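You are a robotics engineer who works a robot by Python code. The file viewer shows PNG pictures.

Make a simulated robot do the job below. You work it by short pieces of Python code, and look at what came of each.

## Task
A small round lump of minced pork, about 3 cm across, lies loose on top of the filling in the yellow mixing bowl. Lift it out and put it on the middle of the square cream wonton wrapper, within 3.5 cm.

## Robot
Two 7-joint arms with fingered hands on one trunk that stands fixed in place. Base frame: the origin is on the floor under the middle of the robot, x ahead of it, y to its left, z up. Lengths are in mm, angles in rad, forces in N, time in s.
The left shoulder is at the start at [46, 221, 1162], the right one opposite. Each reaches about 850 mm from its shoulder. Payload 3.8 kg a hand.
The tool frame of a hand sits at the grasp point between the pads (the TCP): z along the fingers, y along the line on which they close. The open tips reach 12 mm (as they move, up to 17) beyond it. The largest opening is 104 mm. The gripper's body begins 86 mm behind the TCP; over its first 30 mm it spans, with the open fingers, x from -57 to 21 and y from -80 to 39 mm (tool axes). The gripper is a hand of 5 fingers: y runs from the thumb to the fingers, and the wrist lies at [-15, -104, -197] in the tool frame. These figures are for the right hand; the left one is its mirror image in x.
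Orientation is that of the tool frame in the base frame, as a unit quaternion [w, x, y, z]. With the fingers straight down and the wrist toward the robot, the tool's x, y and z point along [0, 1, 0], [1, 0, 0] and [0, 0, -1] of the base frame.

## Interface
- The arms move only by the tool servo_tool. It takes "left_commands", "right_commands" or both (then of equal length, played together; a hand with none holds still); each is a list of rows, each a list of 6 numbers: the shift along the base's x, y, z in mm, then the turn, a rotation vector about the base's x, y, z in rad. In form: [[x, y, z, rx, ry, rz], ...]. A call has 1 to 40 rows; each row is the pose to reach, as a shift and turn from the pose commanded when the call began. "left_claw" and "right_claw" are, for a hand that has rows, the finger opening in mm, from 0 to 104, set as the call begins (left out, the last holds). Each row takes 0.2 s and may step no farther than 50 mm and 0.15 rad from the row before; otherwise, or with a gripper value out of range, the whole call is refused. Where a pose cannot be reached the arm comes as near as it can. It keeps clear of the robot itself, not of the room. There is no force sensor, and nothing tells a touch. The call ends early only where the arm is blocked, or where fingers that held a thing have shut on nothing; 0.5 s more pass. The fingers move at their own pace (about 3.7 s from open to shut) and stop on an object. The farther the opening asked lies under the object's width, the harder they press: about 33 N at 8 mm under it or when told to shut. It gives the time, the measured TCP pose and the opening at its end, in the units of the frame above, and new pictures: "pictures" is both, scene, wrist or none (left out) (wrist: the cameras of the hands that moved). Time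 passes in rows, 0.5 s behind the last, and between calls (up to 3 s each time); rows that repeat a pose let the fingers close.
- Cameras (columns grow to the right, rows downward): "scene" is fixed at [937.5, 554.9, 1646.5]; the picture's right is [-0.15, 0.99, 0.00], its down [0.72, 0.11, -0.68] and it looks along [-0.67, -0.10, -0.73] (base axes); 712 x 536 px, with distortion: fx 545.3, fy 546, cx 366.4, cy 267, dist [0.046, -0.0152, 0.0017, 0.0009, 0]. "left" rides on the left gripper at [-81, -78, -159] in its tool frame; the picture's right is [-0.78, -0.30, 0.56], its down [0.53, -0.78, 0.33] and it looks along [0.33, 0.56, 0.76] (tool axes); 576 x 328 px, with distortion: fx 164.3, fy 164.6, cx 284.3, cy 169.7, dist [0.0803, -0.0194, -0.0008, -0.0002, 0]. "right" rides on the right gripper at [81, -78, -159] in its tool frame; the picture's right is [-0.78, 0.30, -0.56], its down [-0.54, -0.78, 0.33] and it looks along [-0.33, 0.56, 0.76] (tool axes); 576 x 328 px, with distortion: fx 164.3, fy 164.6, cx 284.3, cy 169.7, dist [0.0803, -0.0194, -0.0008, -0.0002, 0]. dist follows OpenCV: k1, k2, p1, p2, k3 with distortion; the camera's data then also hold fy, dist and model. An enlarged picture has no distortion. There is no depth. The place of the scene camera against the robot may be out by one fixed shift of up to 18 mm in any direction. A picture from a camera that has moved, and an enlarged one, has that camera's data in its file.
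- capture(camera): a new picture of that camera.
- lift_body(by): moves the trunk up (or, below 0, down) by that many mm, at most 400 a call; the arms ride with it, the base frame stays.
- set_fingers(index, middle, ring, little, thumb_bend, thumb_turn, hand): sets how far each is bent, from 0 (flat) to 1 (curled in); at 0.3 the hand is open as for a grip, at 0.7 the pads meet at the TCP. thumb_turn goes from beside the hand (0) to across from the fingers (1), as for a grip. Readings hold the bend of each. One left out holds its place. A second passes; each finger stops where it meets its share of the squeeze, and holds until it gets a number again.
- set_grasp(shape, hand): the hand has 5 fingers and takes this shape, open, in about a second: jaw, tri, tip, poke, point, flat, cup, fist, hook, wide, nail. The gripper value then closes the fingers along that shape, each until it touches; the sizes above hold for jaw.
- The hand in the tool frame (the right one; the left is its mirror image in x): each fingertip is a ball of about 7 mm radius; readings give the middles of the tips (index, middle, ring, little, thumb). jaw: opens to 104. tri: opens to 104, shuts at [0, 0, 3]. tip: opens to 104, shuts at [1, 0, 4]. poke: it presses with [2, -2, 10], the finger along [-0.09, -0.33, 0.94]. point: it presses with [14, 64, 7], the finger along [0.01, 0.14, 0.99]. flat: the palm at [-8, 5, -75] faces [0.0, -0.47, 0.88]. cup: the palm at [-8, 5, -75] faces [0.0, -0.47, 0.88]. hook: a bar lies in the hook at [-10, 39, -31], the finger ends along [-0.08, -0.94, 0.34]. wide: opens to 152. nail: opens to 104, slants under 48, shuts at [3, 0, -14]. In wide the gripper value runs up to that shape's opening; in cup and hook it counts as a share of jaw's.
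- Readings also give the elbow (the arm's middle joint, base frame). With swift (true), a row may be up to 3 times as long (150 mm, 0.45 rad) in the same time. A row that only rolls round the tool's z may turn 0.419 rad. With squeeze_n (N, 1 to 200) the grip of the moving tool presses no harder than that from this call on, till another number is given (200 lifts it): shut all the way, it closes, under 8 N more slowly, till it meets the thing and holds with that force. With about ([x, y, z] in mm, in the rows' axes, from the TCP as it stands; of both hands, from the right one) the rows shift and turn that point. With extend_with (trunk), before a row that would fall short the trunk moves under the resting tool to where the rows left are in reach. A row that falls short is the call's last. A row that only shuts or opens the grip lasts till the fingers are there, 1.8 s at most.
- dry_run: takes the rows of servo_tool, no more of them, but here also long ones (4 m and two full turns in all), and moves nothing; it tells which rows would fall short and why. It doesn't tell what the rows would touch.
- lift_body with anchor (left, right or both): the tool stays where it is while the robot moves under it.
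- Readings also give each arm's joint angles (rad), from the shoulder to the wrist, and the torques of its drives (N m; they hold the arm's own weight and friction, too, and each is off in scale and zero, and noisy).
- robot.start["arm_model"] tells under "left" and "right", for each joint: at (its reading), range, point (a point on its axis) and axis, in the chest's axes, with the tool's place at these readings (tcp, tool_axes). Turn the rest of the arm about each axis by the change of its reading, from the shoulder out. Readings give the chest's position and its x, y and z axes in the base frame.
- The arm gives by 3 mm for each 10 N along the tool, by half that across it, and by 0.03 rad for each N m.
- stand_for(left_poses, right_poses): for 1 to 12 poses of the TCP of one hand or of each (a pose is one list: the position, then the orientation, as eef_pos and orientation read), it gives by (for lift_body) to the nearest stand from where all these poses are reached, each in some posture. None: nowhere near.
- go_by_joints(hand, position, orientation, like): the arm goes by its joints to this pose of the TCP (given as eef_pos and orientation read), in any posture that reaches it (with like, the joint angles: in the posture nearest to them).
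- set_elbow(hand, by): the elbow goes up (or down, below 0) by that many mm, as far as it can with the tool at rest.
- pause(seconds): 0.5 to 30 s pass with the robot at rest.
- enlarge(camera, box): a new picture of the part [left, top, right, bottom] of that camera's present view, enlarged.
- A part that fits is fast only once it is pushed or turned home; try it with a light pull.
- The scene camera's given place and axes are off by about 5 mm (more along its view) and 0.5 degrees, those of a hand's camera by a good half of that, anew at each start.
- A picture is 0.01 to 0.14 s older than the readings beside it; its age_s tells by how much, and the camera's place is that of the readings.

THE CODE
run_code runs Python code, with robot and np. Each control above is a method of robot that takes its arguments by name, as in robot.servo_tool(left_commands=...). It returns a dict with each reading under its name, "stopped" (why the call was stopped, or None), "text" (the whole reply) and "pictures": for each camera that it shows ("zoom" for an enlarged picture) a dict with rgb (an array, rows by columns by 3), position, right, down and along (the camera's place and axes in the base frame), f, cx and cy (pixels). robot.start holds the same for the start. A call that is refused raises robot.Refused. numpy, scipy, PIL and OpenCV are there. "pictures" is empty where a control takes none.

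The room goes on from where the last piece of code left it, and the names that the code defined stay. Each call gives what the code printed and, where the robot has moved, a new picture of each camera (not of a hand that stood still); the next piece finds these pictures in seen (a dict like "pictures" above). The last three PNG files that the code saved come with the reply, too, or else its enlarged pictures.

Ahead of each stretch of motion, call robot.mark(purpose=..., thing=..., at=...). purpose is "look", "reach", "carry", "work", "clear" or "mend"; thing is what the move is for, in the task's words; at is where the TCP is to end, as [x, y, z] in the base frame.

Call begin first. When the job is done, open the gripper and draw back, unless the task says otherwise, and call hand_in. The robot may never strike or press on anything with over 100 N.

Request:
begin()

```text
The code runs in /workdir/runs/start0.
time_s: 0.0
left_eef_pos: [302.1, 432.1, 1111.6]
left_orientation: [0.001, 0.707, 0.707, 0.0]
left_finger_gap: 104.0
left_shape: jaw
left_bend: [0.3, 0.3, 0.3, 0.3, 0.3, 0.97]
left_fingertips: [[-5.8, 57.8, 2.8], [11.2, 59.4, 4.1], [27.3, 60.1, 0.4], [42.9, 56.4, -18.9], [-0.1, -58.4, 2.1]]
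left_joint angles: [-0.175, 1.021, 1.216, 2.299, 1.461, -1.922, 0.216]
left_joint torques: [3.29, 11.55, 3.5, 0.32, -0.17, 1.14, 0.12]
left_elbow: [19.2, 484.9, 1038.1]
right_eef_pos: [425.5, 69.6, 1127.9]
right_orientation: [0.001, 0.707, 0.707, 0.0]
right_finger_gap: 103.6
right_shape: jaw
right_bend: [0.3, 0.3, 0.3, 0.3, 0.3, 0.97]
right_fingertips: [[6.1, 57.6, 3.1], [-11.1, 59.2, 4.0], [-28.2, 59.5, -0.4], [-42.9, 56.6, -19.6], [0.1, -58.8, 1.7]]
right_joint angles: [1.969, 0.248, -1.333, 1.847, -1.887, 1.796, -1.623]
right_joint torques: [11.97, 1.93, 6.83, -2.64, -0.83, 0.02, 0.1]
right_elbow: [323.0, -265.4, 1248.1]
trunk travel left (down, up): [-239.0, 217.0]
chest position: [6.7, -0.3, 1167.4]
chest axes: [[0.9922, 0.0004, -0.1244], [-0.0004, 1.0, -0.0001], [0.1244, 0.0002, 0.9922]]
at 0 s; pictures: scene, right, left
```

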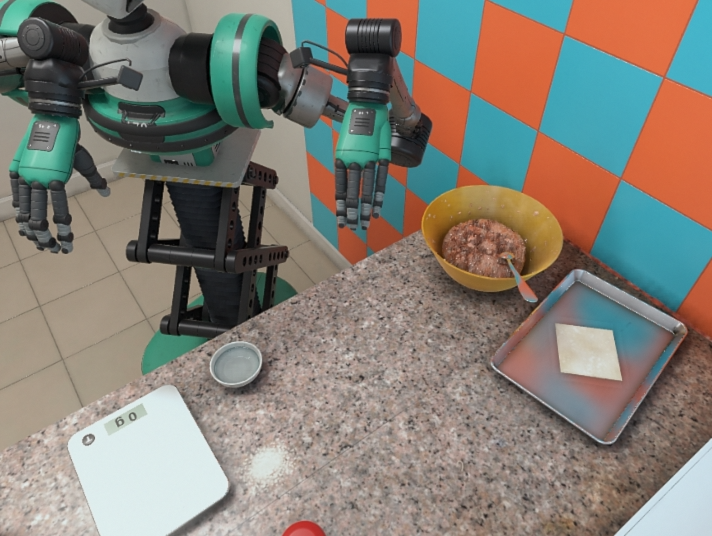

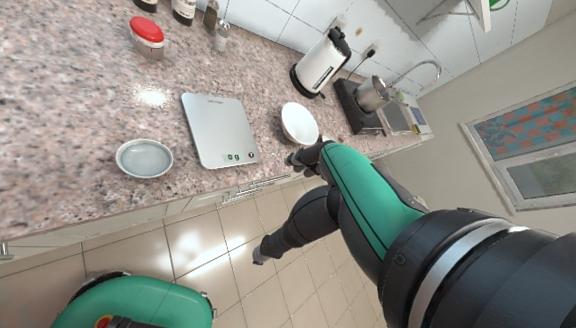

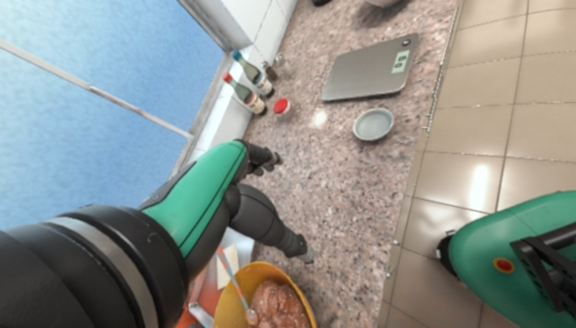

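```python
from PIL import Image
import cv2
print(robot.start.keys())
for k,v in robot.start['pictures'].items():
    print(k,{a:b for a,b in v.items() if a!='rgb'})
z1=robot.enlarge(camera='scene',box=[410,170,580,310])['pictures']['zoom']
z2=robot.enlarge(camera='scene',box=[430,200,540,290])['pictures']['zoom']
z3=robot.enlarge(camera='left',box=[190,230,340,328])['pictures']['zoom']
for z in (z1,z2,z3): print({a:b for a,b in z.items() if a!='rgb'}, z['rgb'].shape)
print(robot.start['arm_model'])
```

```text
dict_keys(['stopped', 'text', 'time_s', 'left_eef_pos', 'left_orientation', 'left_finger_gap', 'left_shape', 'left_bend', 'left_fingertips', 'left_joint angles', 'left_joint torques', 'left_elbow', 'right_eef_pos', 'right_orientation', 'right_finger_gap', 'right_shape', 'right_bend', 'right_fingertips', 'right_joint angles', 'right_joint torques', 'right_elbow', 'trunk travel left (down, up)', 'chest position', 'chest axes', 'pictures', 'arm_model'])
scene {'position': array([ 937.5,  554.9, 1646.5]), 'right': array([-0.1516,  0.9884,  0.    ]), 'down': array([ 0.7234,  0.111 , -0.6815]), 'along': array([-0.6736, -0.1033, -0.7318]), 'f': 545.3, 'cx': 366.4, 'cy': 267.0, 'fy': 546.0, 'dist': array([ 0.046 , -0.0152,  0.0017,  0.0009,  0.    ]), 'model': 'radial', 'age_s': 0.103}
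right {'position': array([ 345.1,  150.5, 1287.4]), 'right': array([ 0.296 , -0.7765,  0.5563]), 'down': array([-0.7766, -0.5347, -0.333 ]), 'along': array([ 0.5561, -0.3334, -0.7614]), 'f': 164.3, 'cx': 284.3, 'cy': 169.7, 'fy': 164.6, 'dist': array([ 0.0803, -0.0194, -0.0008, -0.0002,  0.    ]), 'model': 'radial', 'age_s': 0.05}
left {'position': array([ 223.6,  350.3, 1271.5]), 'right': array([-0.2962, -0.7763, -0.5565]), 'down': array([-0.7771,  0.5346, -0.3321]), 'along': array([ 0.5553,  0.334 , -0.7616]), 'f': 164.3, 'cx': 284.3, 'cy': 169.7, 'fy': 164.6, 'dist': array([ 0.0803, -0.0194, -0.0008, -0.0002,  0.    ]), 'model': 'radial', 'age_s': 0.05}
{'position': array([ 937.5,  554.9, 1646.5]), 'right': array([-0.1516,  0.9884,  0.    ]), 'down': array([ 0.7234,  0.111 , -0.6815]), 'along': array([-0.6736, -0.1033, -0.7318]), 'f': 2102.6, 'cx': -136.6, 'cy': 373.2, 'age_s': 0.103} (539, 712, 3)
{'position': array([ 937.5,  554.9, 1646.5]), 'right': array([-0.1516,  0.9884,  0.    ]), 'down': array([ 0.7234,  0.111 , -0.6815]), 'along': array([-0.6736, -0.1033, -0.7318]), 'f': 3272.9, 'cx': -352.7, 'cy': 401.0, 'age_s': 0.103} (539, 712, 3)
{'position': array([ 223.6,  350.3, 1271.5]), 'right': array([-0.2962, -0.7763, -0.5565]), 'down': array([-0.7771,  0.5346, -0.3321]), 'along': array([ 0.5553,  0.334 , -0.7616]), 'f': 584.6, 'cx': 353.3, 'cy': -208.2, 'age_s': 0.05} (326, 576, 3)
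{'left': {'at': [-0.17401, 1.02119, 1.21684, 2.29912, 1.46032, -1.92231, 0.21694], 'range': [[-1.15192, 2.96706], [-0.40143, 2.56563], [-2.56563, 2.56563], [0.03491, 2.51327], [-2.86234, 2.86234], [-2.00713, 2.00713], [-3.00197, 3.00197]], 'point': [[39.8, 151.9, 0.3], [39.8, 221.0, 0.3], [31.8, 295.7, -44.8], [27.6, 484.5, -128.4], [78.9, 491.7, -32.5], [172.1, 446.7, 165.0], [210.5, 446.7, 125.6]], 'axis': [[0.0, -1.0, -0.0001], [0.9849, 0.0, -0.1729], [0.0903, -0.8528, 0.5143], [0.8728, -0.181, -0.4533], [-0.4181, 0.2021, -0.8856], [-0.1542, -0.9766, -0.1501], [-0.6965, -0.0003, 0.7176]], 'slides': [False, False, False, False, False, False, False], 'tcp': [300.3, 431.7, -17.7], 'tool_axes': [[-0.0003, 1.0, 0.0001], [0.9922, 0.0003, 0.1244], [0.1244, 0.0001, -0.9922]]}, 'right': {'at': [1.96891, 0.24801, -1.33256, 1.84569, -1.88705, 1.79577, -1.62316], 'range': [[-1.15192, 2.96706], [-0.40143, 2.56563], [-2.56563, 2.56563], [0.03491, 2.51327], [-2.86234, 2.86234], [-2.00713, 2.00713], [-3.00197, 3.00197]], 'point': [[39.8, -152.2, 0.2], [39.8, -221.2, 0.2], [118.0, -242.8, 33.1], [304.5, -265.1, 119.1], [318.5, -162.3, 153.0], [291.9, 54.7, 196.8], [330.2, 54.8, 157.3]], 'axis': [[0.0, -1.0, -0.0001], [0.3878, 0.0001, -0.9217], [0.8936, -0.2455, 0.3759], [-0.4302, -0.2289, 0.8732], [-0.1191, 0.9733, 0.1964], [-0.7166, 0.0527, -0.6955], [0.6965, 0.0009, -0.7176]], 'slides': [False, False, False, False, False, False, False], 'tcp': [420.1, 69.9, 14.1], 'tool_axes': [[-0.0004, 1.0, 0.0008], [0.9922, 0.0003, 0.1244], [0.1244, 0.0009, -0.9922]]}}
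at 0 s; pictures: 002_zoom.png, 003_zoom.png, 004_zoom.png
```

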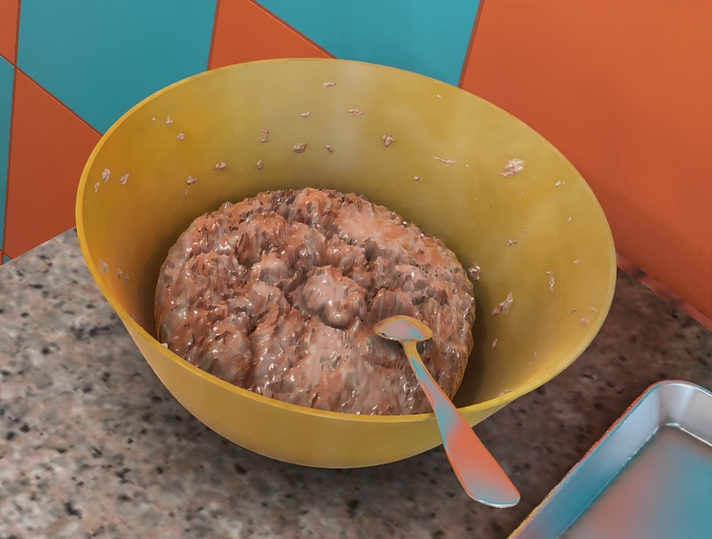

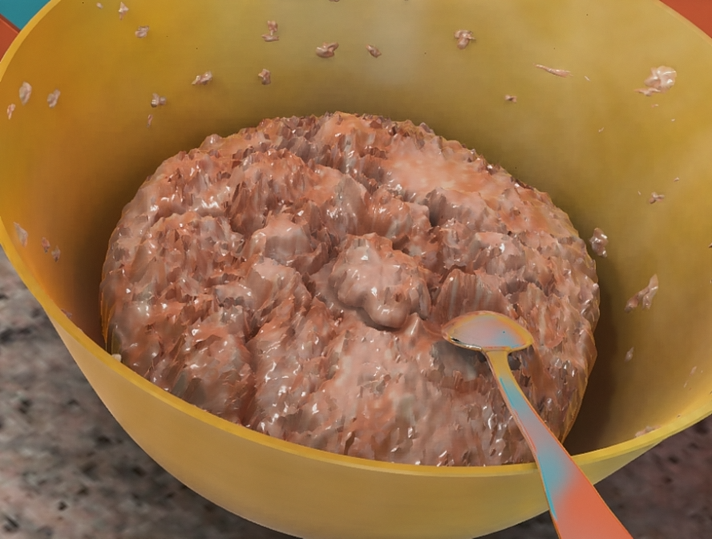

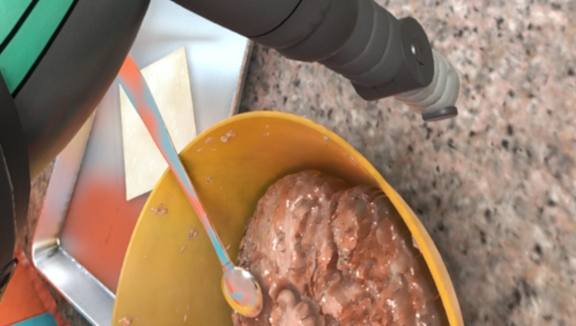

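```python
def ray(c,u,v):
    if 'dist' in c:
        K=np.array([[c['f'],0,c['cx']],[0,c['fy'],c['cy']],[0,0,1]])
        x,y=cv2.undistortPoints(np.array([[[u,v]]],float),K,np.array(c['dist']))[0,0]
    else:
        x,y=(u-c['cx'])/c['f'],(v-c['cy'])/c['f']
    d=x*c['right']+y*c['down']+c['along']
    return np.array(c['position'],float),d/np.linalg.norm(d)
def tri(*rs):
    A=np.zeros((3,3));b=np.zeros(3)
    for o,d in rs:
        M=np.eye(3)-np.outer(d,d);A+=M;b+=M@o
    p=np.linalg.solve(A,b)
    return p.round(1),[round(float(np.linalg.norm(np.cross(p-o,d))),1) for o,d in rs]
def onz(c,u,v,z):
    o,d=ray(c,u,v);return o+d*(z-o[2])/d[2]
def proj(c,P):
    P=np.atleast_2d(P)-c['position']
    X=np.stack([P@c['right'],P@c['down'],P@c['along']],1)
    if 'dist' in c:
        K=np.array([[c['f'],0,c['cx']],[0,c['fy'],c['cy']],[0,0,1]])
        return cv2.projectPoints(X,np.zeros(3),np.zeros(3),K,np.array(c['dist']))[0][:,0]
    return X[:,:2]/X[:,2:]*c['f']+[c['cx'],c['cy']]
print('lump',tri(ray(z2,380,280),ray(z3,292,312)))
print('spoon',tri(ray(z2,487,331),ray(z3,242,291)))
z4=robot.enlarge(camera='scene',box=[480,260,700,450])['pictures']['zoom']
z5=robot.enlarge(camera='left',box=[230,274,326,328])['pictures']['zoom']
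z6=robot.enlarge(camera='scene',box=[300,100,460,240])['pictures']['zoom']
S=robot.start['pictures']
print('small dish',tri(ray(S['scene'],236,362),ray(S['left'],374,124),ray(S['right'],144,158)))
print('red lid',tri(ray(S['left'],282,105),ray(S['right'],147,29)))
print('scale button',tri(ray(S['scene'],88,439),ray(S['left'],406,43),ray(S['right'],251,155)))
```

```text
lump (array([184.5, 669.8, 918. ]), [3.5, 3.5])
spoon (array([203.2, 703.1, 920.8]), [2.0, 2.0])
small dish (array([471.7, 263.5, 876.7]), [2.2, 4.3, 2.8])
red lid (array([723.9, 430.7, 911.2]), [2.5, 2.5])
scale button (array([628.5,  85.9, 866.1]), [0.3, 0.9, 1.0])
at 0 s; pictures: 005_zoom.png, 006_zoom.png, 007_zoom.png
```

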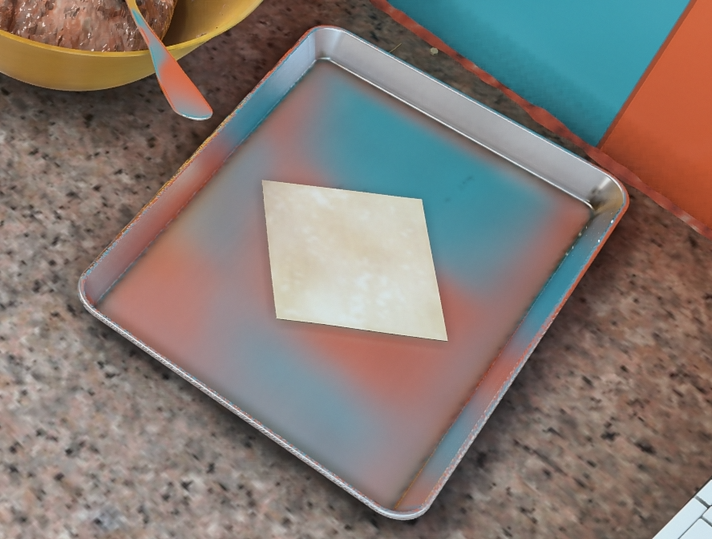

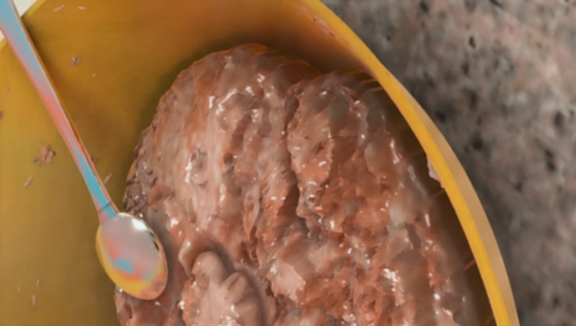

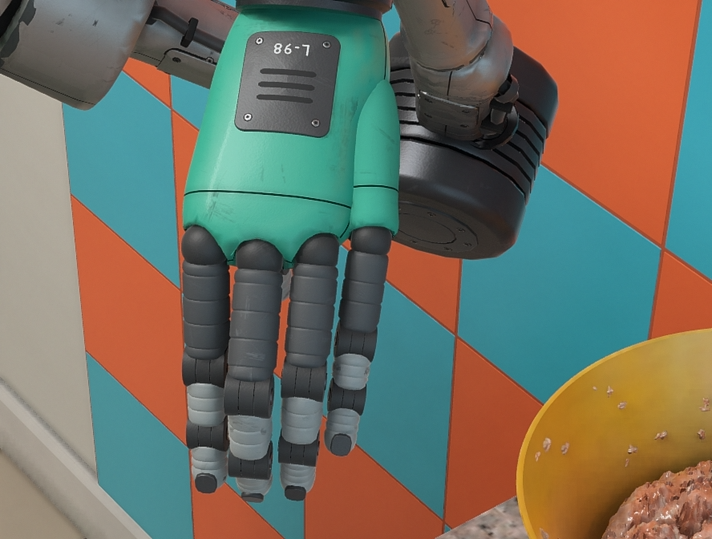

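```python
from scipy.spatial.transform import Rotation as Rot
from scipy.optimize import least_squares
W4=[(262,180),(422,199),(447,341),(277,318)]
W3=[(127,201),(184,46),(196,135)]
for a in W4:
    print(a,[tri(ray(z4,*a),ray(z3,*b)) for b in W3[:2]])
for z in (850,855,860):
    P=np.array([onz(z4,*a,z) for a in W4]);print(z,P.round(0).tolist(),P.mean(0).round(1),np.linalg.norm(P-np.roll(P,1,0),axis=1).round(1))
print('wall base',onz(z4,380,0,850),onz(z4,712,228,850),onz(z1,620,262,850))
print('counter edge',onz(S['scene'],420,231,850),onz(S['scene'],0,452,850))
rim1=[(76,210),(100,140),(150,97),(210,71),(300,58),(400,70),(480,97),(560,150),(605,215),(616,270),(600,330),(550,378),(490,407),(400,420),(320,416),(230,390),(160,352),(105,295),(82,248)]
rim3=[(113,320),(125,255),(150,195),(200,137),(260,112),(320,125),(380,172),(430,235),(462,320)]
def f(p):
    r=[]
    for c,L in((z1,rim1),(z3,rim3)):
        for a in L:
            q=onz(c,*a,p[2]);r.append(np.hypot(*(q[:2]-p[:2]))-p[3])
    return r
s=least_squares(f,[180,670,960,110]);print('rim',s.x,np.round(s.fun,1))
fill=[(102,300),(120,215),(165,160),(240,130),(330,113),(420,125),(500,170),(565,215),(598,290),(590,370),(565,435)]
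for z in (890,900,910):
    P=np.array([onz(z2,*a,z) for a in fill]);s2=least_squares(lambda p:np.hypot(*(P[:,:2]-p[:2]).T)-p[2],[180,670,70]);print(z,s2.x)
# fingertips check
R0=Rot.from_quat([0.707,0.707,0,0.001]).as_matrix()
tips=np.array(robot.start['left_eef_pos'])+np.array(robot.start['left_fingertips'])@R0.T
print(tips,proj(z6,tips),proj(z3,tips))
print('spoon neck',tri(ray(z2,495,352),ray(z5,108,215)), 'spoon c',tri(ray(z2,487,331),ray(z5,131,255)))
print('lump',tri(ray(z2,380,280),ray(z5,222,298)))
for z in (960,980,1000):print('handle end',onz(z1,498,503,z),proj(z3,onz(z1,498,503,z)))
```

```text
(262, 180) [(array([296.7, 807.5, 891.9]), [25.5, 25.5]), (array([363.9, 760.4, 914.9]), [24.0, 24.0])]
(422, 199) [(array([291.2, 898.7, 849.9]), [1.5, 1.5]), (array([371.4, 828. , 892.1]), [55.3, 55.3])]
(447, 341) [(array([316.5, 953.4, 776.9]), [27.8, 27.8]), (array([401.6, 878.2, 819.2]), [35.8, 35.8])]
(277, 318) [(array([323.8, 847.3, 832.3]), [56.0, 56.0]), (array([394.6, 800.3, 850.2]), [1.9, 1.9])]
850 [[290.0, 801.0, 850.0], [290.0, 900.0, 850.0], [394.0, 899.0, 850.0], [393.0, 802.0, 850.0]] [341.5 850.6 850. ] [103.1  98.5 104.   97. ]
855 [[294.0, 800.0, 855.0], [294.0, 898.0, 855.0], [397.0, 897.0, 855.0], [396.0, 801.0, 855.0]] [345.3 848.8 855. ] [102.5  97.9 103.4  96.4]
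860 [[298.0, 798.0, 860.0], [298.0, 896.0, 860.0], [401.0, 895.0, 860.0], [400.0, 799.0, 860.0]] [349.  846.9 860. ] [101.8  97.3 102.7  95.8]
wall base [114.68767833 896.52736175 850.        ] [ 285.45270809 1074.55003395  850.        ] [ 60.11725594 837.0870094  850.        ]
counter edge [ 83.83192249 539.20747575 850.        ] [659.51065968 -42.25392068 850.        ]
rim [164.63426757 669.75370423 950.20362763 129.36865777] [-1.9 -1.6 -2.1 -1.7 -0.9 -0.9  0.7  1.9  1.   0.6  0.8 -0.9 -1.1 -2.7
 -2.2 -2.4 -1.8 -2.5 -2.4 -0.7  1.4  1.  -0.2  1.5  2.4  3.4  6.8  4.6]
890 [155.88317256 668.22036965  82.21981253]
900 [166.21518508 666.72241386  81.13296728]
910 [176.54720104 665.22445761  80.04612333]
[[ 359.90389677  426.29610323 1108.88996308]
 [ 361.50575093  443.29424907 1107.56818352]
 [ 362.20053296  459.39946704 1111.24639396]
 [ 358.47325385  475.02674615 1130.51905694]
 [ 243.70302861  431.99697139 1109.41754318]] [[198.75644302 468.8237052 ]
 [242.46710501 478.89067132]
 [284.32978928 477.31010894]
 [327.49599728 436.20089388]
 [264.15730627 281.97526493]] [[ 330.2282634  -237.54864093]
 [ 298.45562537 -215.76890222]
 [ 262.51069258 -198.66993847]
 [ 201.04697092 -185.51648473]
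 [ 428.49292139   87.47532586]]
spoon neck (array([217.3, 704.6, 927.1]), [1.2, 1.2]) spoon c (array([203.1, 703.2, 920.9]), [1.8, 1.8])
lump (array([182.2, 670.2, 916.2]), [3.3, 3.3])
handle end [338.97658337 733.97691333 960.        ] [[137.3045657   89.78480094]]
handle end [356.41353651 728.75981462 980.        ] [[116.61756193  63.10782489]]
handle end [ 373.85048965  723.54271591 1000.        ] [[95.20336977 35.49310129]]
at 0 s; pictures: none, as the robot has not moved
```

```python
def ortho(c,z,cx,cy,half=60,s=5):
    n=int(2*half*s)
    g=(np.arange(n)/s-half)
    X,Y=np.meshgrid(cx+g,cy-g)
    uv=proj(c,np.stack([X.ravel(),Y.ravel(),np.full(X.size,z)],1)).reshape(n,n,2).astype(np.float32)
    im=cv2.remap(np.ascontiguousarray(c['rgb']),uv[...,0],uv[...,1],cv2.INTER_CUBIC)
    for t in range(int(np.ceil((cx-half)/20))*20,int(cx+half),20):
        u=int((t-cx+half)*s);cv2.line(im,(u,0),(u,12),(255,255,255),1);cv2.putText(im,str(t),(u-14,26),0,0.4,(255,255,255),1)
    for t in range(int(np.ceil((cy-half)/20))*20,int(cy+half),20):
        v=int((cy+half-t)*s);cv2.line(im,(0,v),(12,v),(255,255,255),1);cv2.putText(im,str(t),(14,v+4),0,0.4,(255,255,255),1)
    return im
Image.fromarray(np.hstack([ortho(z2,917,185,675),ortho(z5,917,185,675)])).save('o.png')
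def Rh(h,tilt=0):
    Rd=np.array([[0,1,0],[1,0,0],[0,0,-1.]])
    return Rot.from_euler('z',h,degrees=True).as_matrix()@Rot.from_euler('y',-tilt,degrees=True).as_matrix()@Rd
def quat(R):
    q=Rot.from_matrix(R).as_quat();return [q[3],q[0],q[1],q[2]]
p0=np.array(robot.start['left_eef_pos'])
def row(p,R,pb=p0,Rb=R0): return [float(x) for x in list(np.array(p)-pb)+list(Rot.from_matrix(R@Rb.T).as_rotvec())]
for h in (-20,0,130,150):
    rows=[row([183,670,1020],Rh(h)),row([183,670,915],Rh(h))]
    r=robot.dry_run(left_commands=rows);print(h,r['text'])
    rows+= [row([183,670,1030],Rh(h)),row([342,850,1000],Rh(65)),row([342,850,865],Rh(65))]
    r=robot.dry_run(left_commands=rows);print(h,r['text'])
print(r.keys())
```

```text
-20 every row is in reach
left fingertips at the last pose, as now bent (base frame): [[235.0, 644.0, 913.0], [242.0, 660.0, 912.0], [249.0, 676.0, 916.0], [251.0, 691.0, 935.0], [127.0, 690.0, 914.0]]
-20 every row is in reach
left fingertips at the last pose, as now bent (base frame): [[372.0, 900.0, 863.0], [357.0, 908.0, 862.0], [342.0, 916.0, 866.0], [327.0, 920.0, 885.0], [317.0, 796.0, 864.0]]
0 every row is in reach
left fingertips at the last pose, as now bent (base frame): [[241.0, 664.0, 913.0], [242.0, 681.0, 912.0], [243.0, 698.0, 916.0], [240.0, 713.0, 935.0], [124.0, 670.0, 914.0]]
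0 every row is in reach
left fingertips at the last pose, as now bent (base frame): [[372.0, 900.0, 863.0], [357.0, 908.0, 862.0], [342.0, 916.0, 866.0], [327.0, 920.0, 885.0], [317.0, 796.0, 864.0]]
130 left hand would fall short: row 1 (row 1: joint 1, 6 at its end (1 is at the shoulder); short by 34.0 mm and 0.297 rad; another posture of the arm reaches the last pose; with extend_with the robot looks for a place from which the rows are in reach)
left fingertips at the last pose, as now bent (base frame): [[150.0, 718.0, 913.0], [137.0, 708.0, 912.0], [123.0, 698.0, 916.0], [113.0, 686.0, 935.0], [221.0, 625.0, 914.0]]
130 left hand would fall short: row 1, 3 (row 1: joint 1, 6 at its end (1 is at the shoulder); short by 34.0 mm and 0.297 rad; another posture of the arm reaches the last pose; with extend_with the robot looks for a place from which the rows are in reach)
left fingertips at the last pose, as now bent (base frame): [[372.0, 900.0, 863.0], [357.0, 908.0, 862.0], [342.0, 916.0, 866.0], [327.0, 920.0, 885.0], [317.0, 796.0, 864.0]]
150 left hand would fall short: row 1, 2 (row 1: joint 1, 6 at its end (1 is at the shoulder); short by 93.0 mm and 0.89 rad; another posture of the arm reaches the last pose; with extend_with the robot looks for a place from which the rows are in reach)
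left fingertips at the last pose, as now bent (base frame): [[136.0, 704.0, 913.0], [126.0, 690.0, 912.0], [117.0, 676.0, 916.0], [112.0, 661.0, 935.0], [234.0, 640.0, 914.0]]
150 left hand would fall short: row 1, 2, 3, 4 (row 1: joint 1, 6 at its end (1 is at the shoulder); short by 93.0 mm and 0.89 rad; another posture of the arm reaches the last pose; with extend_with the robot looks for a place from which the rows are in reach)
left fingertips at the last pose, as now bent (base frame): [[372.0, 900.0, 863.0], [357.0, 908.0, 862.0], [342.0, 916.0, 866.0], [327.0, 920.0, 885.0], [317.0, 796.0, 864.0]]
dict_keys(['stopped', 'text', 'left hand would fall short', 'left fingertips at the last pose, as now bent (base frame)', 'pictures'])
at 0 s; pictures: scene, o.png
```

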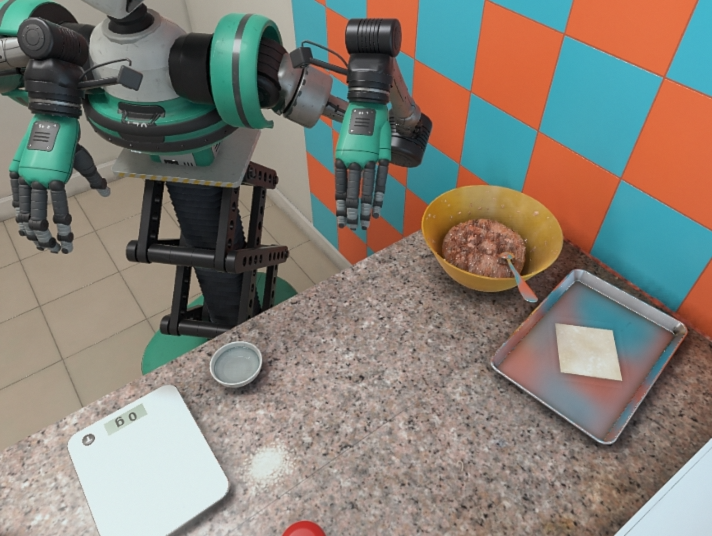

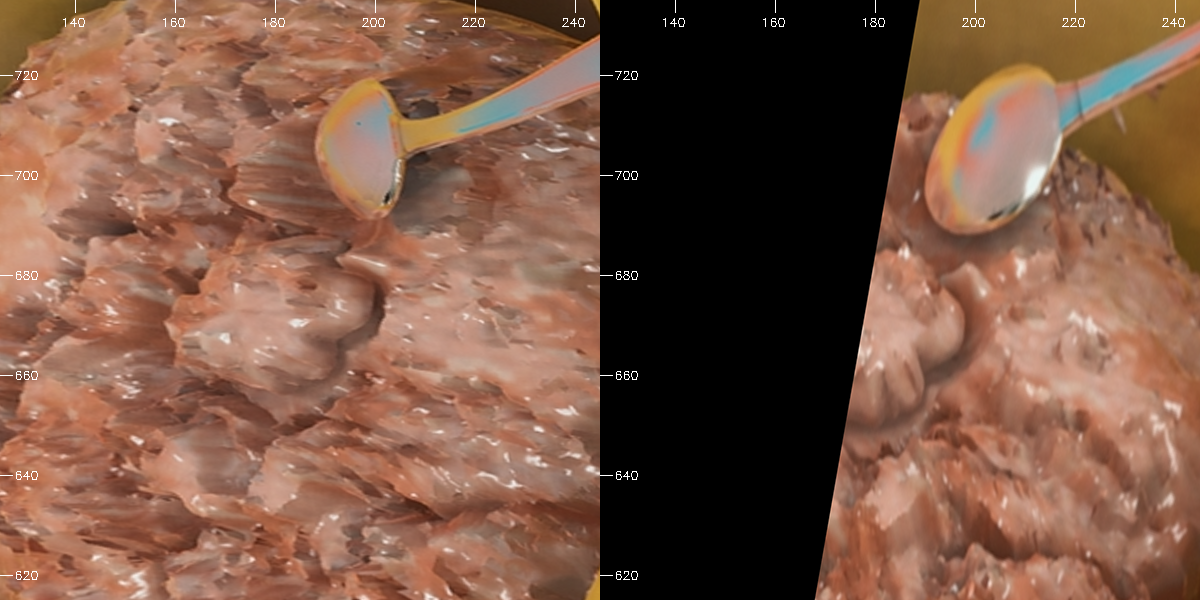

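```python
cur={'p':p0.copy(),'R':R0.copy()}
def ease(t): return 0.5-0.5*np.cos(np.pi*t)
def play(P,Rs,**kw):
    rows=[row(p,R,cur['p'],cur['R']) for p,R in zip(P,Rs)]
    r=robot.servo_tool(left_commands=rows,**kw)
    cur['p']=np.array(P[-1],float);cur['R']=Rs[-1]
    print({k:r[k] for k in r if k.startswith('left_') or k in('stopped','time_s','chest position')})
    return r
def slerp(Ra,Rb,s): return Rot.from_rotvec(Rot.from_matrix(Rb@Ra.T).as_rotvec()*s).as_matrix()@Ra
def bez(C,s):
    C=[np.array(c,float) for c in C]
    while len(C)>1: C=[a*(1-s)+b*s for a,b in zip(C[:-1],C[1:])]
    return C[0]
hover=[181,664,985]
robot.mark(purpose='reach',thing='lump of minced pork',at=[181,664,916])
r=robot.set_grasp(shape='tri',hand='left');print(r['left_fingertips'],r['left_bend'])
n=12;ss=[ease((i+1)/n) for i in range(n)]
Rg=Rh(-15)
r=play([bez([cur['p'],[190,650,1080],hover],s) for s in ss],[slerp(R0,Rg,s) for s in ss],left_claw=56,pictures='wrist')
c1=r['pictures']['left']
u,v=proj(c1,np.array([182,667,916.]))[0];print(u,v)
h1=robot.enlarge(camera='left',box=[int(u-56),int(v-32),int(u+56),int(v+32)])['pictures']['zoom']
s1=robot.enlarge(camera='scene',box=[420,170,560,290])['pictures']['zoom']
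```

```text
[[-9.4, 57.8, 3.1], [8.7, 58.5, 4.4], [24.7, -9.0, -50.0], [36.7, -7.9, -55.2], [-0.1, -58.4, 2.1]] [0.31, 0.3, 0.92, 0.92, 0.3, 0.97]
{'stopped': None, 'time_s': 3.7, 'left_eef_pos': [179.8, 662.4, 986.5], 'left_orientation': [-0.001, 0.793, 0.609, -0.002], 'left_finger_gap': 55.2, 'left_shape': 'tri', 'left_bend': [0.48, 0.49, 0.95, 0.96, 0.5, 1.0], 'left_fingertips': [[-9.4, 34.5, 4.1], [8.4, 34.3, 3.4], [24.8, -7.4, -55.7], [36.6, -8.9, -61.5], [0.5, -37.0, 2.5]], 'left_joint angles': [-0.686, 0.834, 1.538, 1.543, 1.595, -1.745, -0.963], 'left_joint torques': [-2.46, 11.66, 5.17, 2.72, 0.9, 0.5, 0.07], 'left_elbow': [-78.6, 456.9, 1042.8], 'chest position': [6.1, -0.7, 1168.7]}
309.6691719149013 210.4369373684447
at 4 s; pictures: scene, left, 019_zoom.png, 020_zoom.png
```

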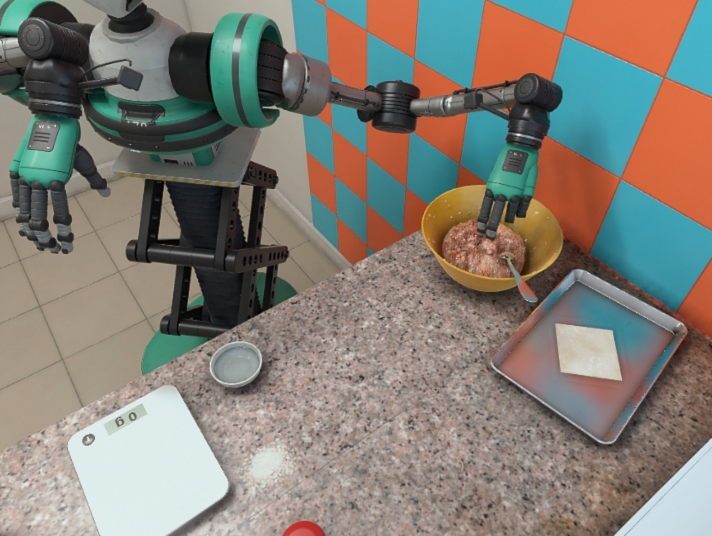

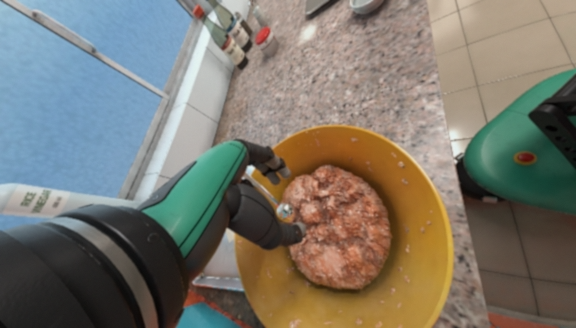

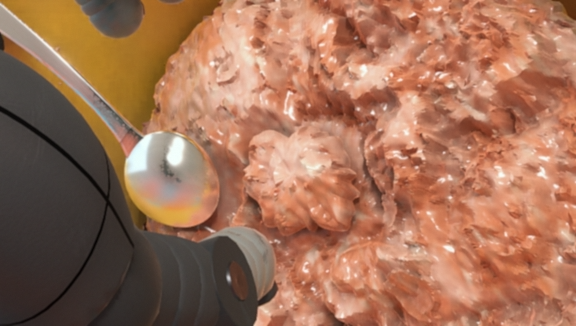

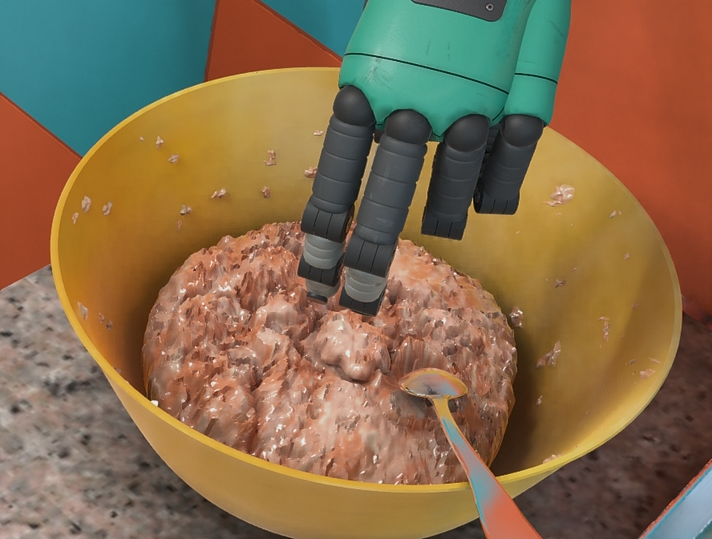

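```python
print({a:b for a,b in h1.items() if a!='rgb'})
print('lump',tri(ray(z2,380,280),ray(h1,303,177)),tri(ray(z5,222,300),ray(h1,303,177)))
print('spoon',tri(ray(z2,487,331),ray(h1,171,179)),tri(ray(z5,131,255),ray(h1,171,179)))
q=r['left_orientation'];Rm=Rot.from_quat(q[1:]+q[:1]).as_matrix() if isinstance(q,list) else Rot.from_quat(np.roll(q,-1)).as_matrix()
tips=np.array(r['left_eef_pos'])+np.array(r['left_fingertips'])@Rm.T
print(tips,proj(s1,tips),proj(h1,tips))
s2=robot.enlarge(camera='scene',box=[440,195,550,285])['pictures']['zoom']
im=np.ascontiguousarray(s2['rgb']).copy()
for t in tips:
    u,v=proj(s2,t)[0];rad=7*s2['f']/((t-s2['position'])@s2['along']);cv2.circle(im,(int(u),int(v)),int(rad),(0,255,0),1)
Image.fromarray(im).crop((180,150,500,420)).resize((960,810),Image.LANCZOS).save('t.png')
Image.fromarray(np.hstack([ortho(z2,912,185,675,50),ortho(z5,912,185,675,50),ortho(h1,912,185,675,50)])).save('o.png')
```

```text
{'position': array([  84.5,  605.8, 1145.7]), 'right': array([-0.4905, -0.6738, -0.5526]), 'down': array([-0.6115,  0.7179, -0.3326]), 'along': array([ 0.6208,  0.1747, -0.7642]), 'f': 852.5, 'cx': 163.2, 'cy': -42.7, 'age_s': 0.036}
lump (array([178.4, 669.9, 915.2]), [2.9, 2.9]) (array([181.7, 669.3, 911. ]), [1.9, 1.9])
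spoon (array([203.9, 701.4, 922.5]), [2.8, 2.8]) (array([204. , 698.6, 922.8]), [0.4, 0.4])
[[ 210.68783028  644.41249561  982.2796177 ]
 [ 215.09067303  661.6618843   982.94562489]
 [ 179.29448304  688.3169728  1042.1807415 ]
 [ 180.91555662  700.10934468 1047.96365477]
 [ 144.17137591  672.42839853  984.14790119]] [[307.19988172 274.90461552]
 [351.79398556 285.89762422]
 [447.7139758  116.90677164]
 [482.2763808  110.83075773]
 [378.9827027  168.52137297]] [[ 172.91942536  -22.76611597]
 [ 116.6292895    14.26027365]
 [ -87.96127498  157.04909508]
 [-157.59157262  190.17369872]
 [ 238.03261214  279.57471754]]
at 4 s; pictures: t.png, o.png
```

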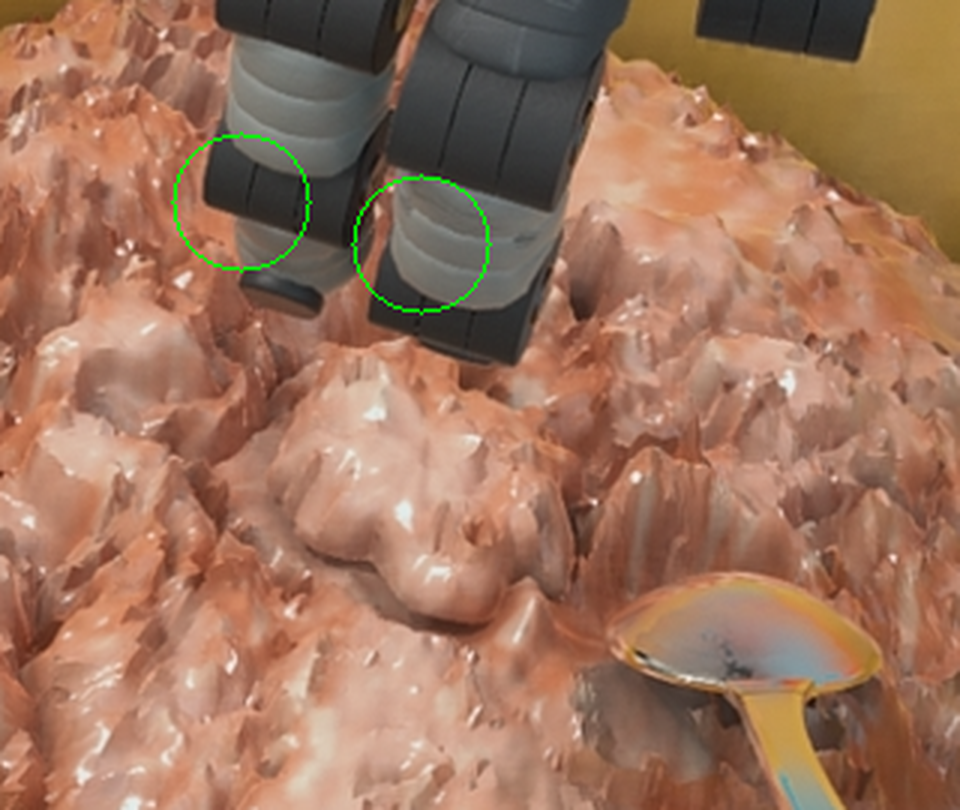

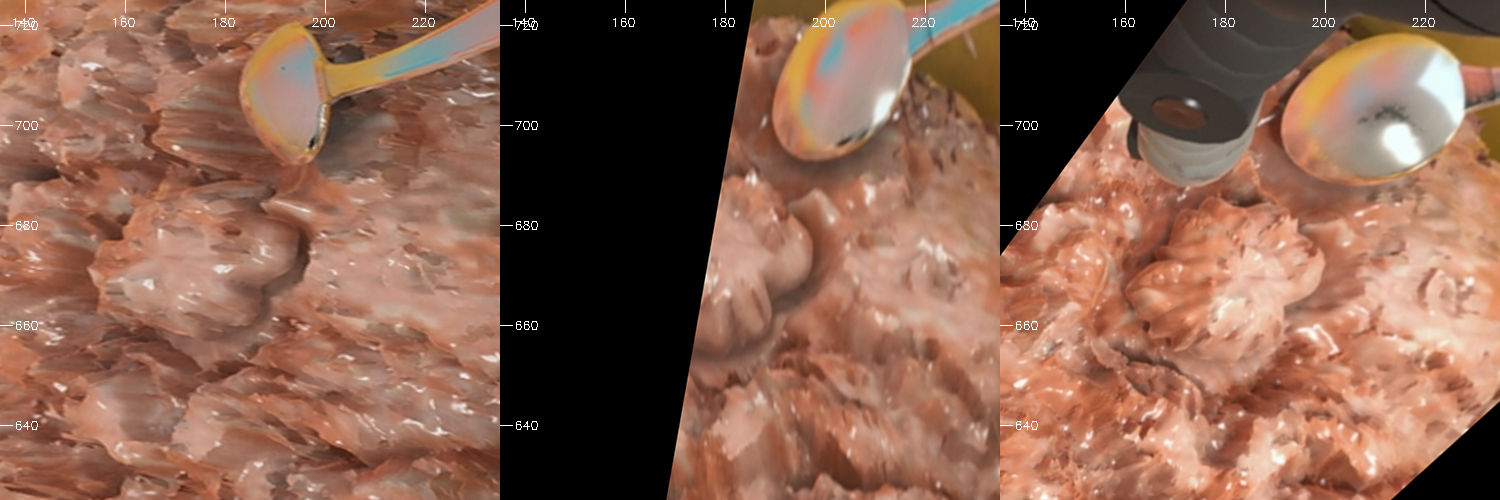

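```python
def fix(c):
    c=dict(c);c['position']=c['position']-5*c['right']-4.3*c['down'];return c
sil_s=[(180+u/3,150+v/3) for u,v in [(275,465),(290,420),(330,365),(410,340),(470,385),(535,440),(568,510),(568,580),(500,605),(455,625),(390,595),(370,560),(320,550),(295,520)]]
sil_h=[(247,170),(252,140),(275,131),(300,126),(330,121),(355,130),(362,160),(360,190),(352,222),(320,231),(285,233),(262,215),(248,192)]
sil_5=[(192,275),(200,255),(215,252),(230,270),(250,278),(262,305),(262,322),(185,300),(180,320)]
def fe(p,sets):
    D=np.array([p[3],p[3],p[4]]);res=[]
    for c,L in sets:
        for a in L:
            o,d=ray(c,*a);o=(o-p[:3])/D;d=d/D;d/=np.linalg.norm(d)
            res.append((np.linalg.norm(np.cross(o,d))-1)*15)
    return res
for sets in ([(fix(s2),sil_s),(h1,sil_h)],[(fix(s2),sil_s),(h1,sil_h),(z5,sil_5)],[(h1,sil_h),(z5,sil_5)]):
    s=least_squares(fe,[180,668,916,16,12],args=(sets,));print(s.x.round(1),np.std(s.fun).round(2))
print('spoon',tri(ray(fix(z2),487,331),ray(h1,171,179),ray(z5,131,255)))
print('wrapper',tri(ray(fix(z4),422,199),ray(z3,127,201)),tri(ray(fix(z4),277,318),ray(z3,184,46)))
def hp(im):
    g=cv2.cvtColor(im,cv2.COLOR_RGB2LAB).astype(np.float32)
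    return cv2.GaussianBlur(g,(0,0),3)-cv2.GaussianBlur(g,(0,0),20)
for c in [(215,660),(145,676),(180,635),(205,640)]:
    for A,nm in ((fix(z2),'scene'),(z5,'z5')):
        sc=[]
        for z in range(895,930):
            a=hp(ortho(A,z,*c,16,4));b=hp(ortho(h1,z,*c,16,4))
            sc.append(np.mean([np.corrcoef(a[...,k].ravel(),b[...,k].ravel())[0,1] for k in range(3)]))
        print(c,nm,895+int(np.argmax(np.nan_to_num(sc))),np.round(np.max(np.nan_to_num(sc)),2))
```

```text
[176.5 666.6 919.4  17.    6.9] 1.85
[177.  666.5 919.4  17.5   5.5] 1.79
[177.4 665.9 918.8  17.8   4.7] 1.34
spoon (array([202.8, 697.5, 925.8]), [1.8, 0.7, 1.8])
wrapper (array([290.4, 892.4, 854.7]), [1.6, 1.6]) (array([392.9, 794.9, 854.7]), [1.4, 1.4])
(215, 660) scene 919 0.41
(215, 660) z5 918 0.6
(145, 676) scene 918 0.32
numpy/lib/_function_base_impl.py:3065: RuntimeWarning: invalid value encountered in divide
  c /= stddev[:, None]
numpy/lib/_function_base_impl.py:3066: RuntimeWarning: invalid value encountered in divide
  c /= stddev[None, :]
(145, 676) z5 895 0.0
(180, 635) scene 924 0.37
(180, 635) z5 920 0.3
(205, 640) scene 916 0.3
(205, 640) z5 918 0.34
at 4 s; pictures: none, as the robot has not moved
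```

```python
g=np.array([178.3,667,920.])
robot.mark(purpose='reach',thing='lump of minced pork',at=g.tolist())
n=7;ss=[ease((i+1)/n) for i in range(n)]
r=play([bez([cur['p'],[g[0],g[1],950],g],s) for s in ss],[Rg]*n,left_claw=48,pictures='wrist')
def look(P,w=56):
    c=r['pictures']['left'];u,v=proj(c,np.array(P,float))[0]
    h=robot.enlarge(camera='left',box=[int(u-w),int(v-w*.57),int(u+w),int(v+w*.57)])['pictures']['zoom']
    u,v=proj(fix(S['scene']),np.array(P,float))[0]
    s=robot.enlarge(camera='scene',box=[int(u-59),int(v-50),int(u+59),int(v+40)])['pictures']['zoom']
    return h,s
h2,s3=look([177,666,918])
```

```text
{'stopped': None, 'time_s': 5.6, 'left_eef_pos': [179.0, 668.0, 923.5], 'left_orientation': [0.0, 0.794, 0.608, 0.0], 'left_finger_gap': 48.4, 'left_shape': 'tri', 'left_bend': [0.52, 0.52, 0.95, 0.96, 0.51, 1.0], 'left_fingertips': [[-8.5, 30.2, 3.6], [9.4, 30.6, 2.8], [24.8, -7.4, -55.7], [36.7, -8.2, -61.4], [-0.4, -31.5, 2.6]], 'left_joint angles': [-0.67, 0.759, 1.417, 1.518, 1.573, -1.632, -1.065], 'left_joint torques': [-2.62, 8.6, 3.44, 2.42, 0.09, 0.16, -0.01], 'left_elbow': [-86.5, 442.8, 1028.5], 'chest position': [5.8, 0.4, 1166.6]}
at 6 s; pictures: scene, left, 024_zoom.png, 025_zoom.png
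```

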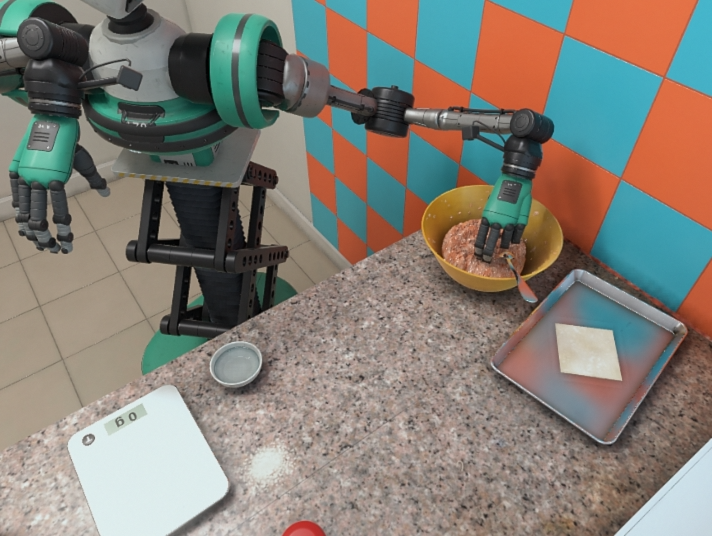

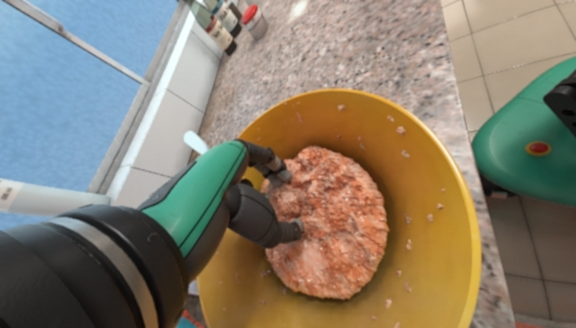

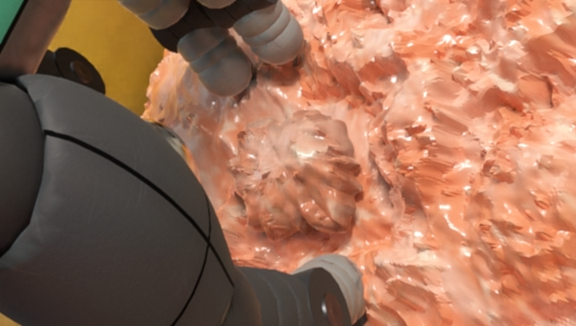

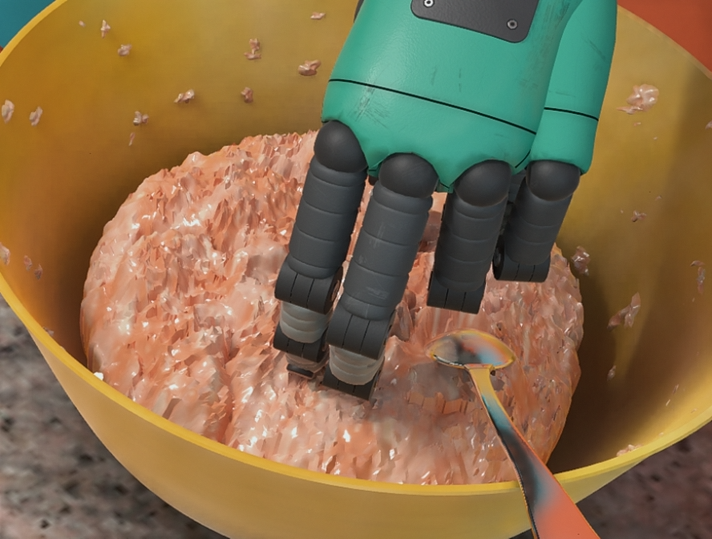

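```python
print(tri(ray(fix(z2),380,280),ray(h1,303,177),ray(h2,297,176)))
g2=g+[-0.5,-0.5,2]
robot.mark(purpose='reach',thing='lump of minced pork',at=g2.tolist())
r=play([g2]*6,[Rg]*6,left_claw=0,squeeze_n=5,pictures='wrist')
h3,s4=look([177,666,918])
```

```text
(array([175.8, 666.6, 918.3]), [0.7, 1.3, 1.1])
{'stopped': None, 'time_s': 7.6, 'left_eef_pos': [179.2, 666.5, 924.2], 'left_orientation': [0.001, 0.794, 0.607, 0.003], 'left_finger_gap': 10.6, 'left_shape': 'tri', 'left_bend': [0.62, 0.63, 0.95, 0.96, 0.66, 1.0], 'left_fingertips': [[-9.4, 15.1, 5.0], [8.5, 15.7, 5.0], [24.8, -7.4, -55.7], [36.7, -8.2, -61.4], [-0.1, -13.7, 3.7]], 'left_joint angles': [-0.67, 0.757, 1.419, 1.524, 1.574, -1.632, -1.063], 'left_joint torques': [-3.38, 8.11, 4.51, 1.96, -0.58, -0.51, 0.01], 'left_elbow': [-86.7, 443.5, 1026.0], 'chest position': [6.8, -0.3, 1167.1]}
at 8 s; pictures: scene, left, 028_zoom.png, 029_zoom.png
```

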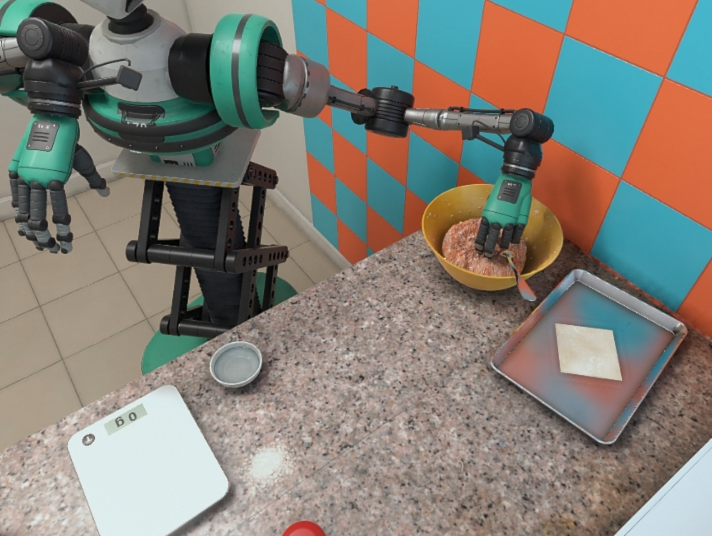

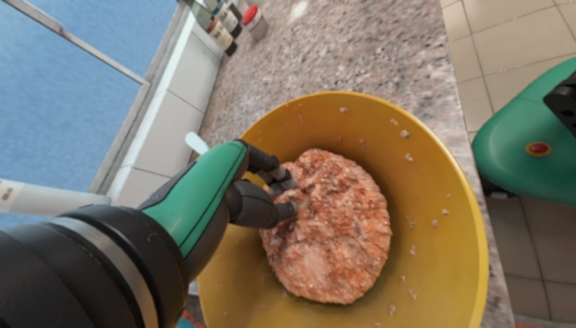

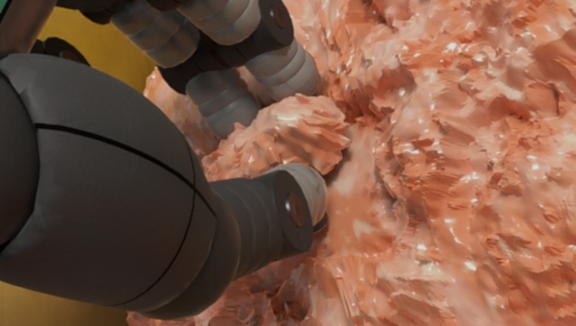

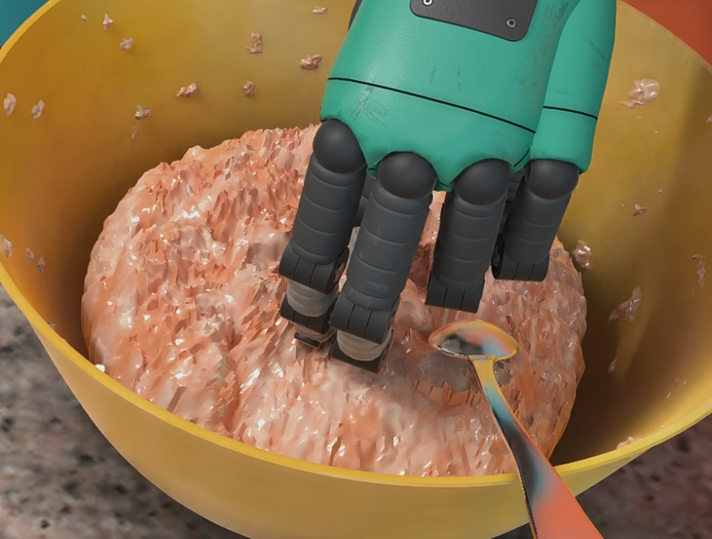

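```python
up=np.array([g2[0],g2[1],1000.])
robot.mark(purpose='carry',thing='lump of minced pork',at=up.tolist())
n=7;ss=[ease((i+1)/n) for i in range(n)]
r=play([bez([cur['p'],up],s) for s in ss],[Rg]*n,pictures='wrist')
h4,s5=look(up-[0,0,5])
```

```text
{'stopped': None, 'time_s': 9.9, 'left_eef_pos': [176.8, 666.9, 999.4], 'left_orientation': [0.0, 0.794, 0.608, -0.002], 'left_finger_gap': 3.8, 'left_shape': 'tri', 'left_bend': [0.66, 0.65, 1.0, 1.0, 0.7, 1.0], 'left_fingertips': [[-9.3, 11.8, 4.0], [9.6, 14.1, 3.1], [25.3, -5.9, -64.2], [35.4, -5.5, -69.1], [-0.1, -3.0, 1.9]], 'left_joint angles': [-0.723, 0.859, 1.581, 1.52, 1.62, -1.759, -0.962], 'left_joint torques': [-1.94, 10.93, 4.93, 2.81, 0.83, 0.72, 0.08], 'left_elbow': [-78.5, 460.4, 1052.6], 'chest position': [6.7, 0.3, 1166.8]}
at 10 s; pictures: scene, left, 032_zoom.png, 033_zoom.png
```

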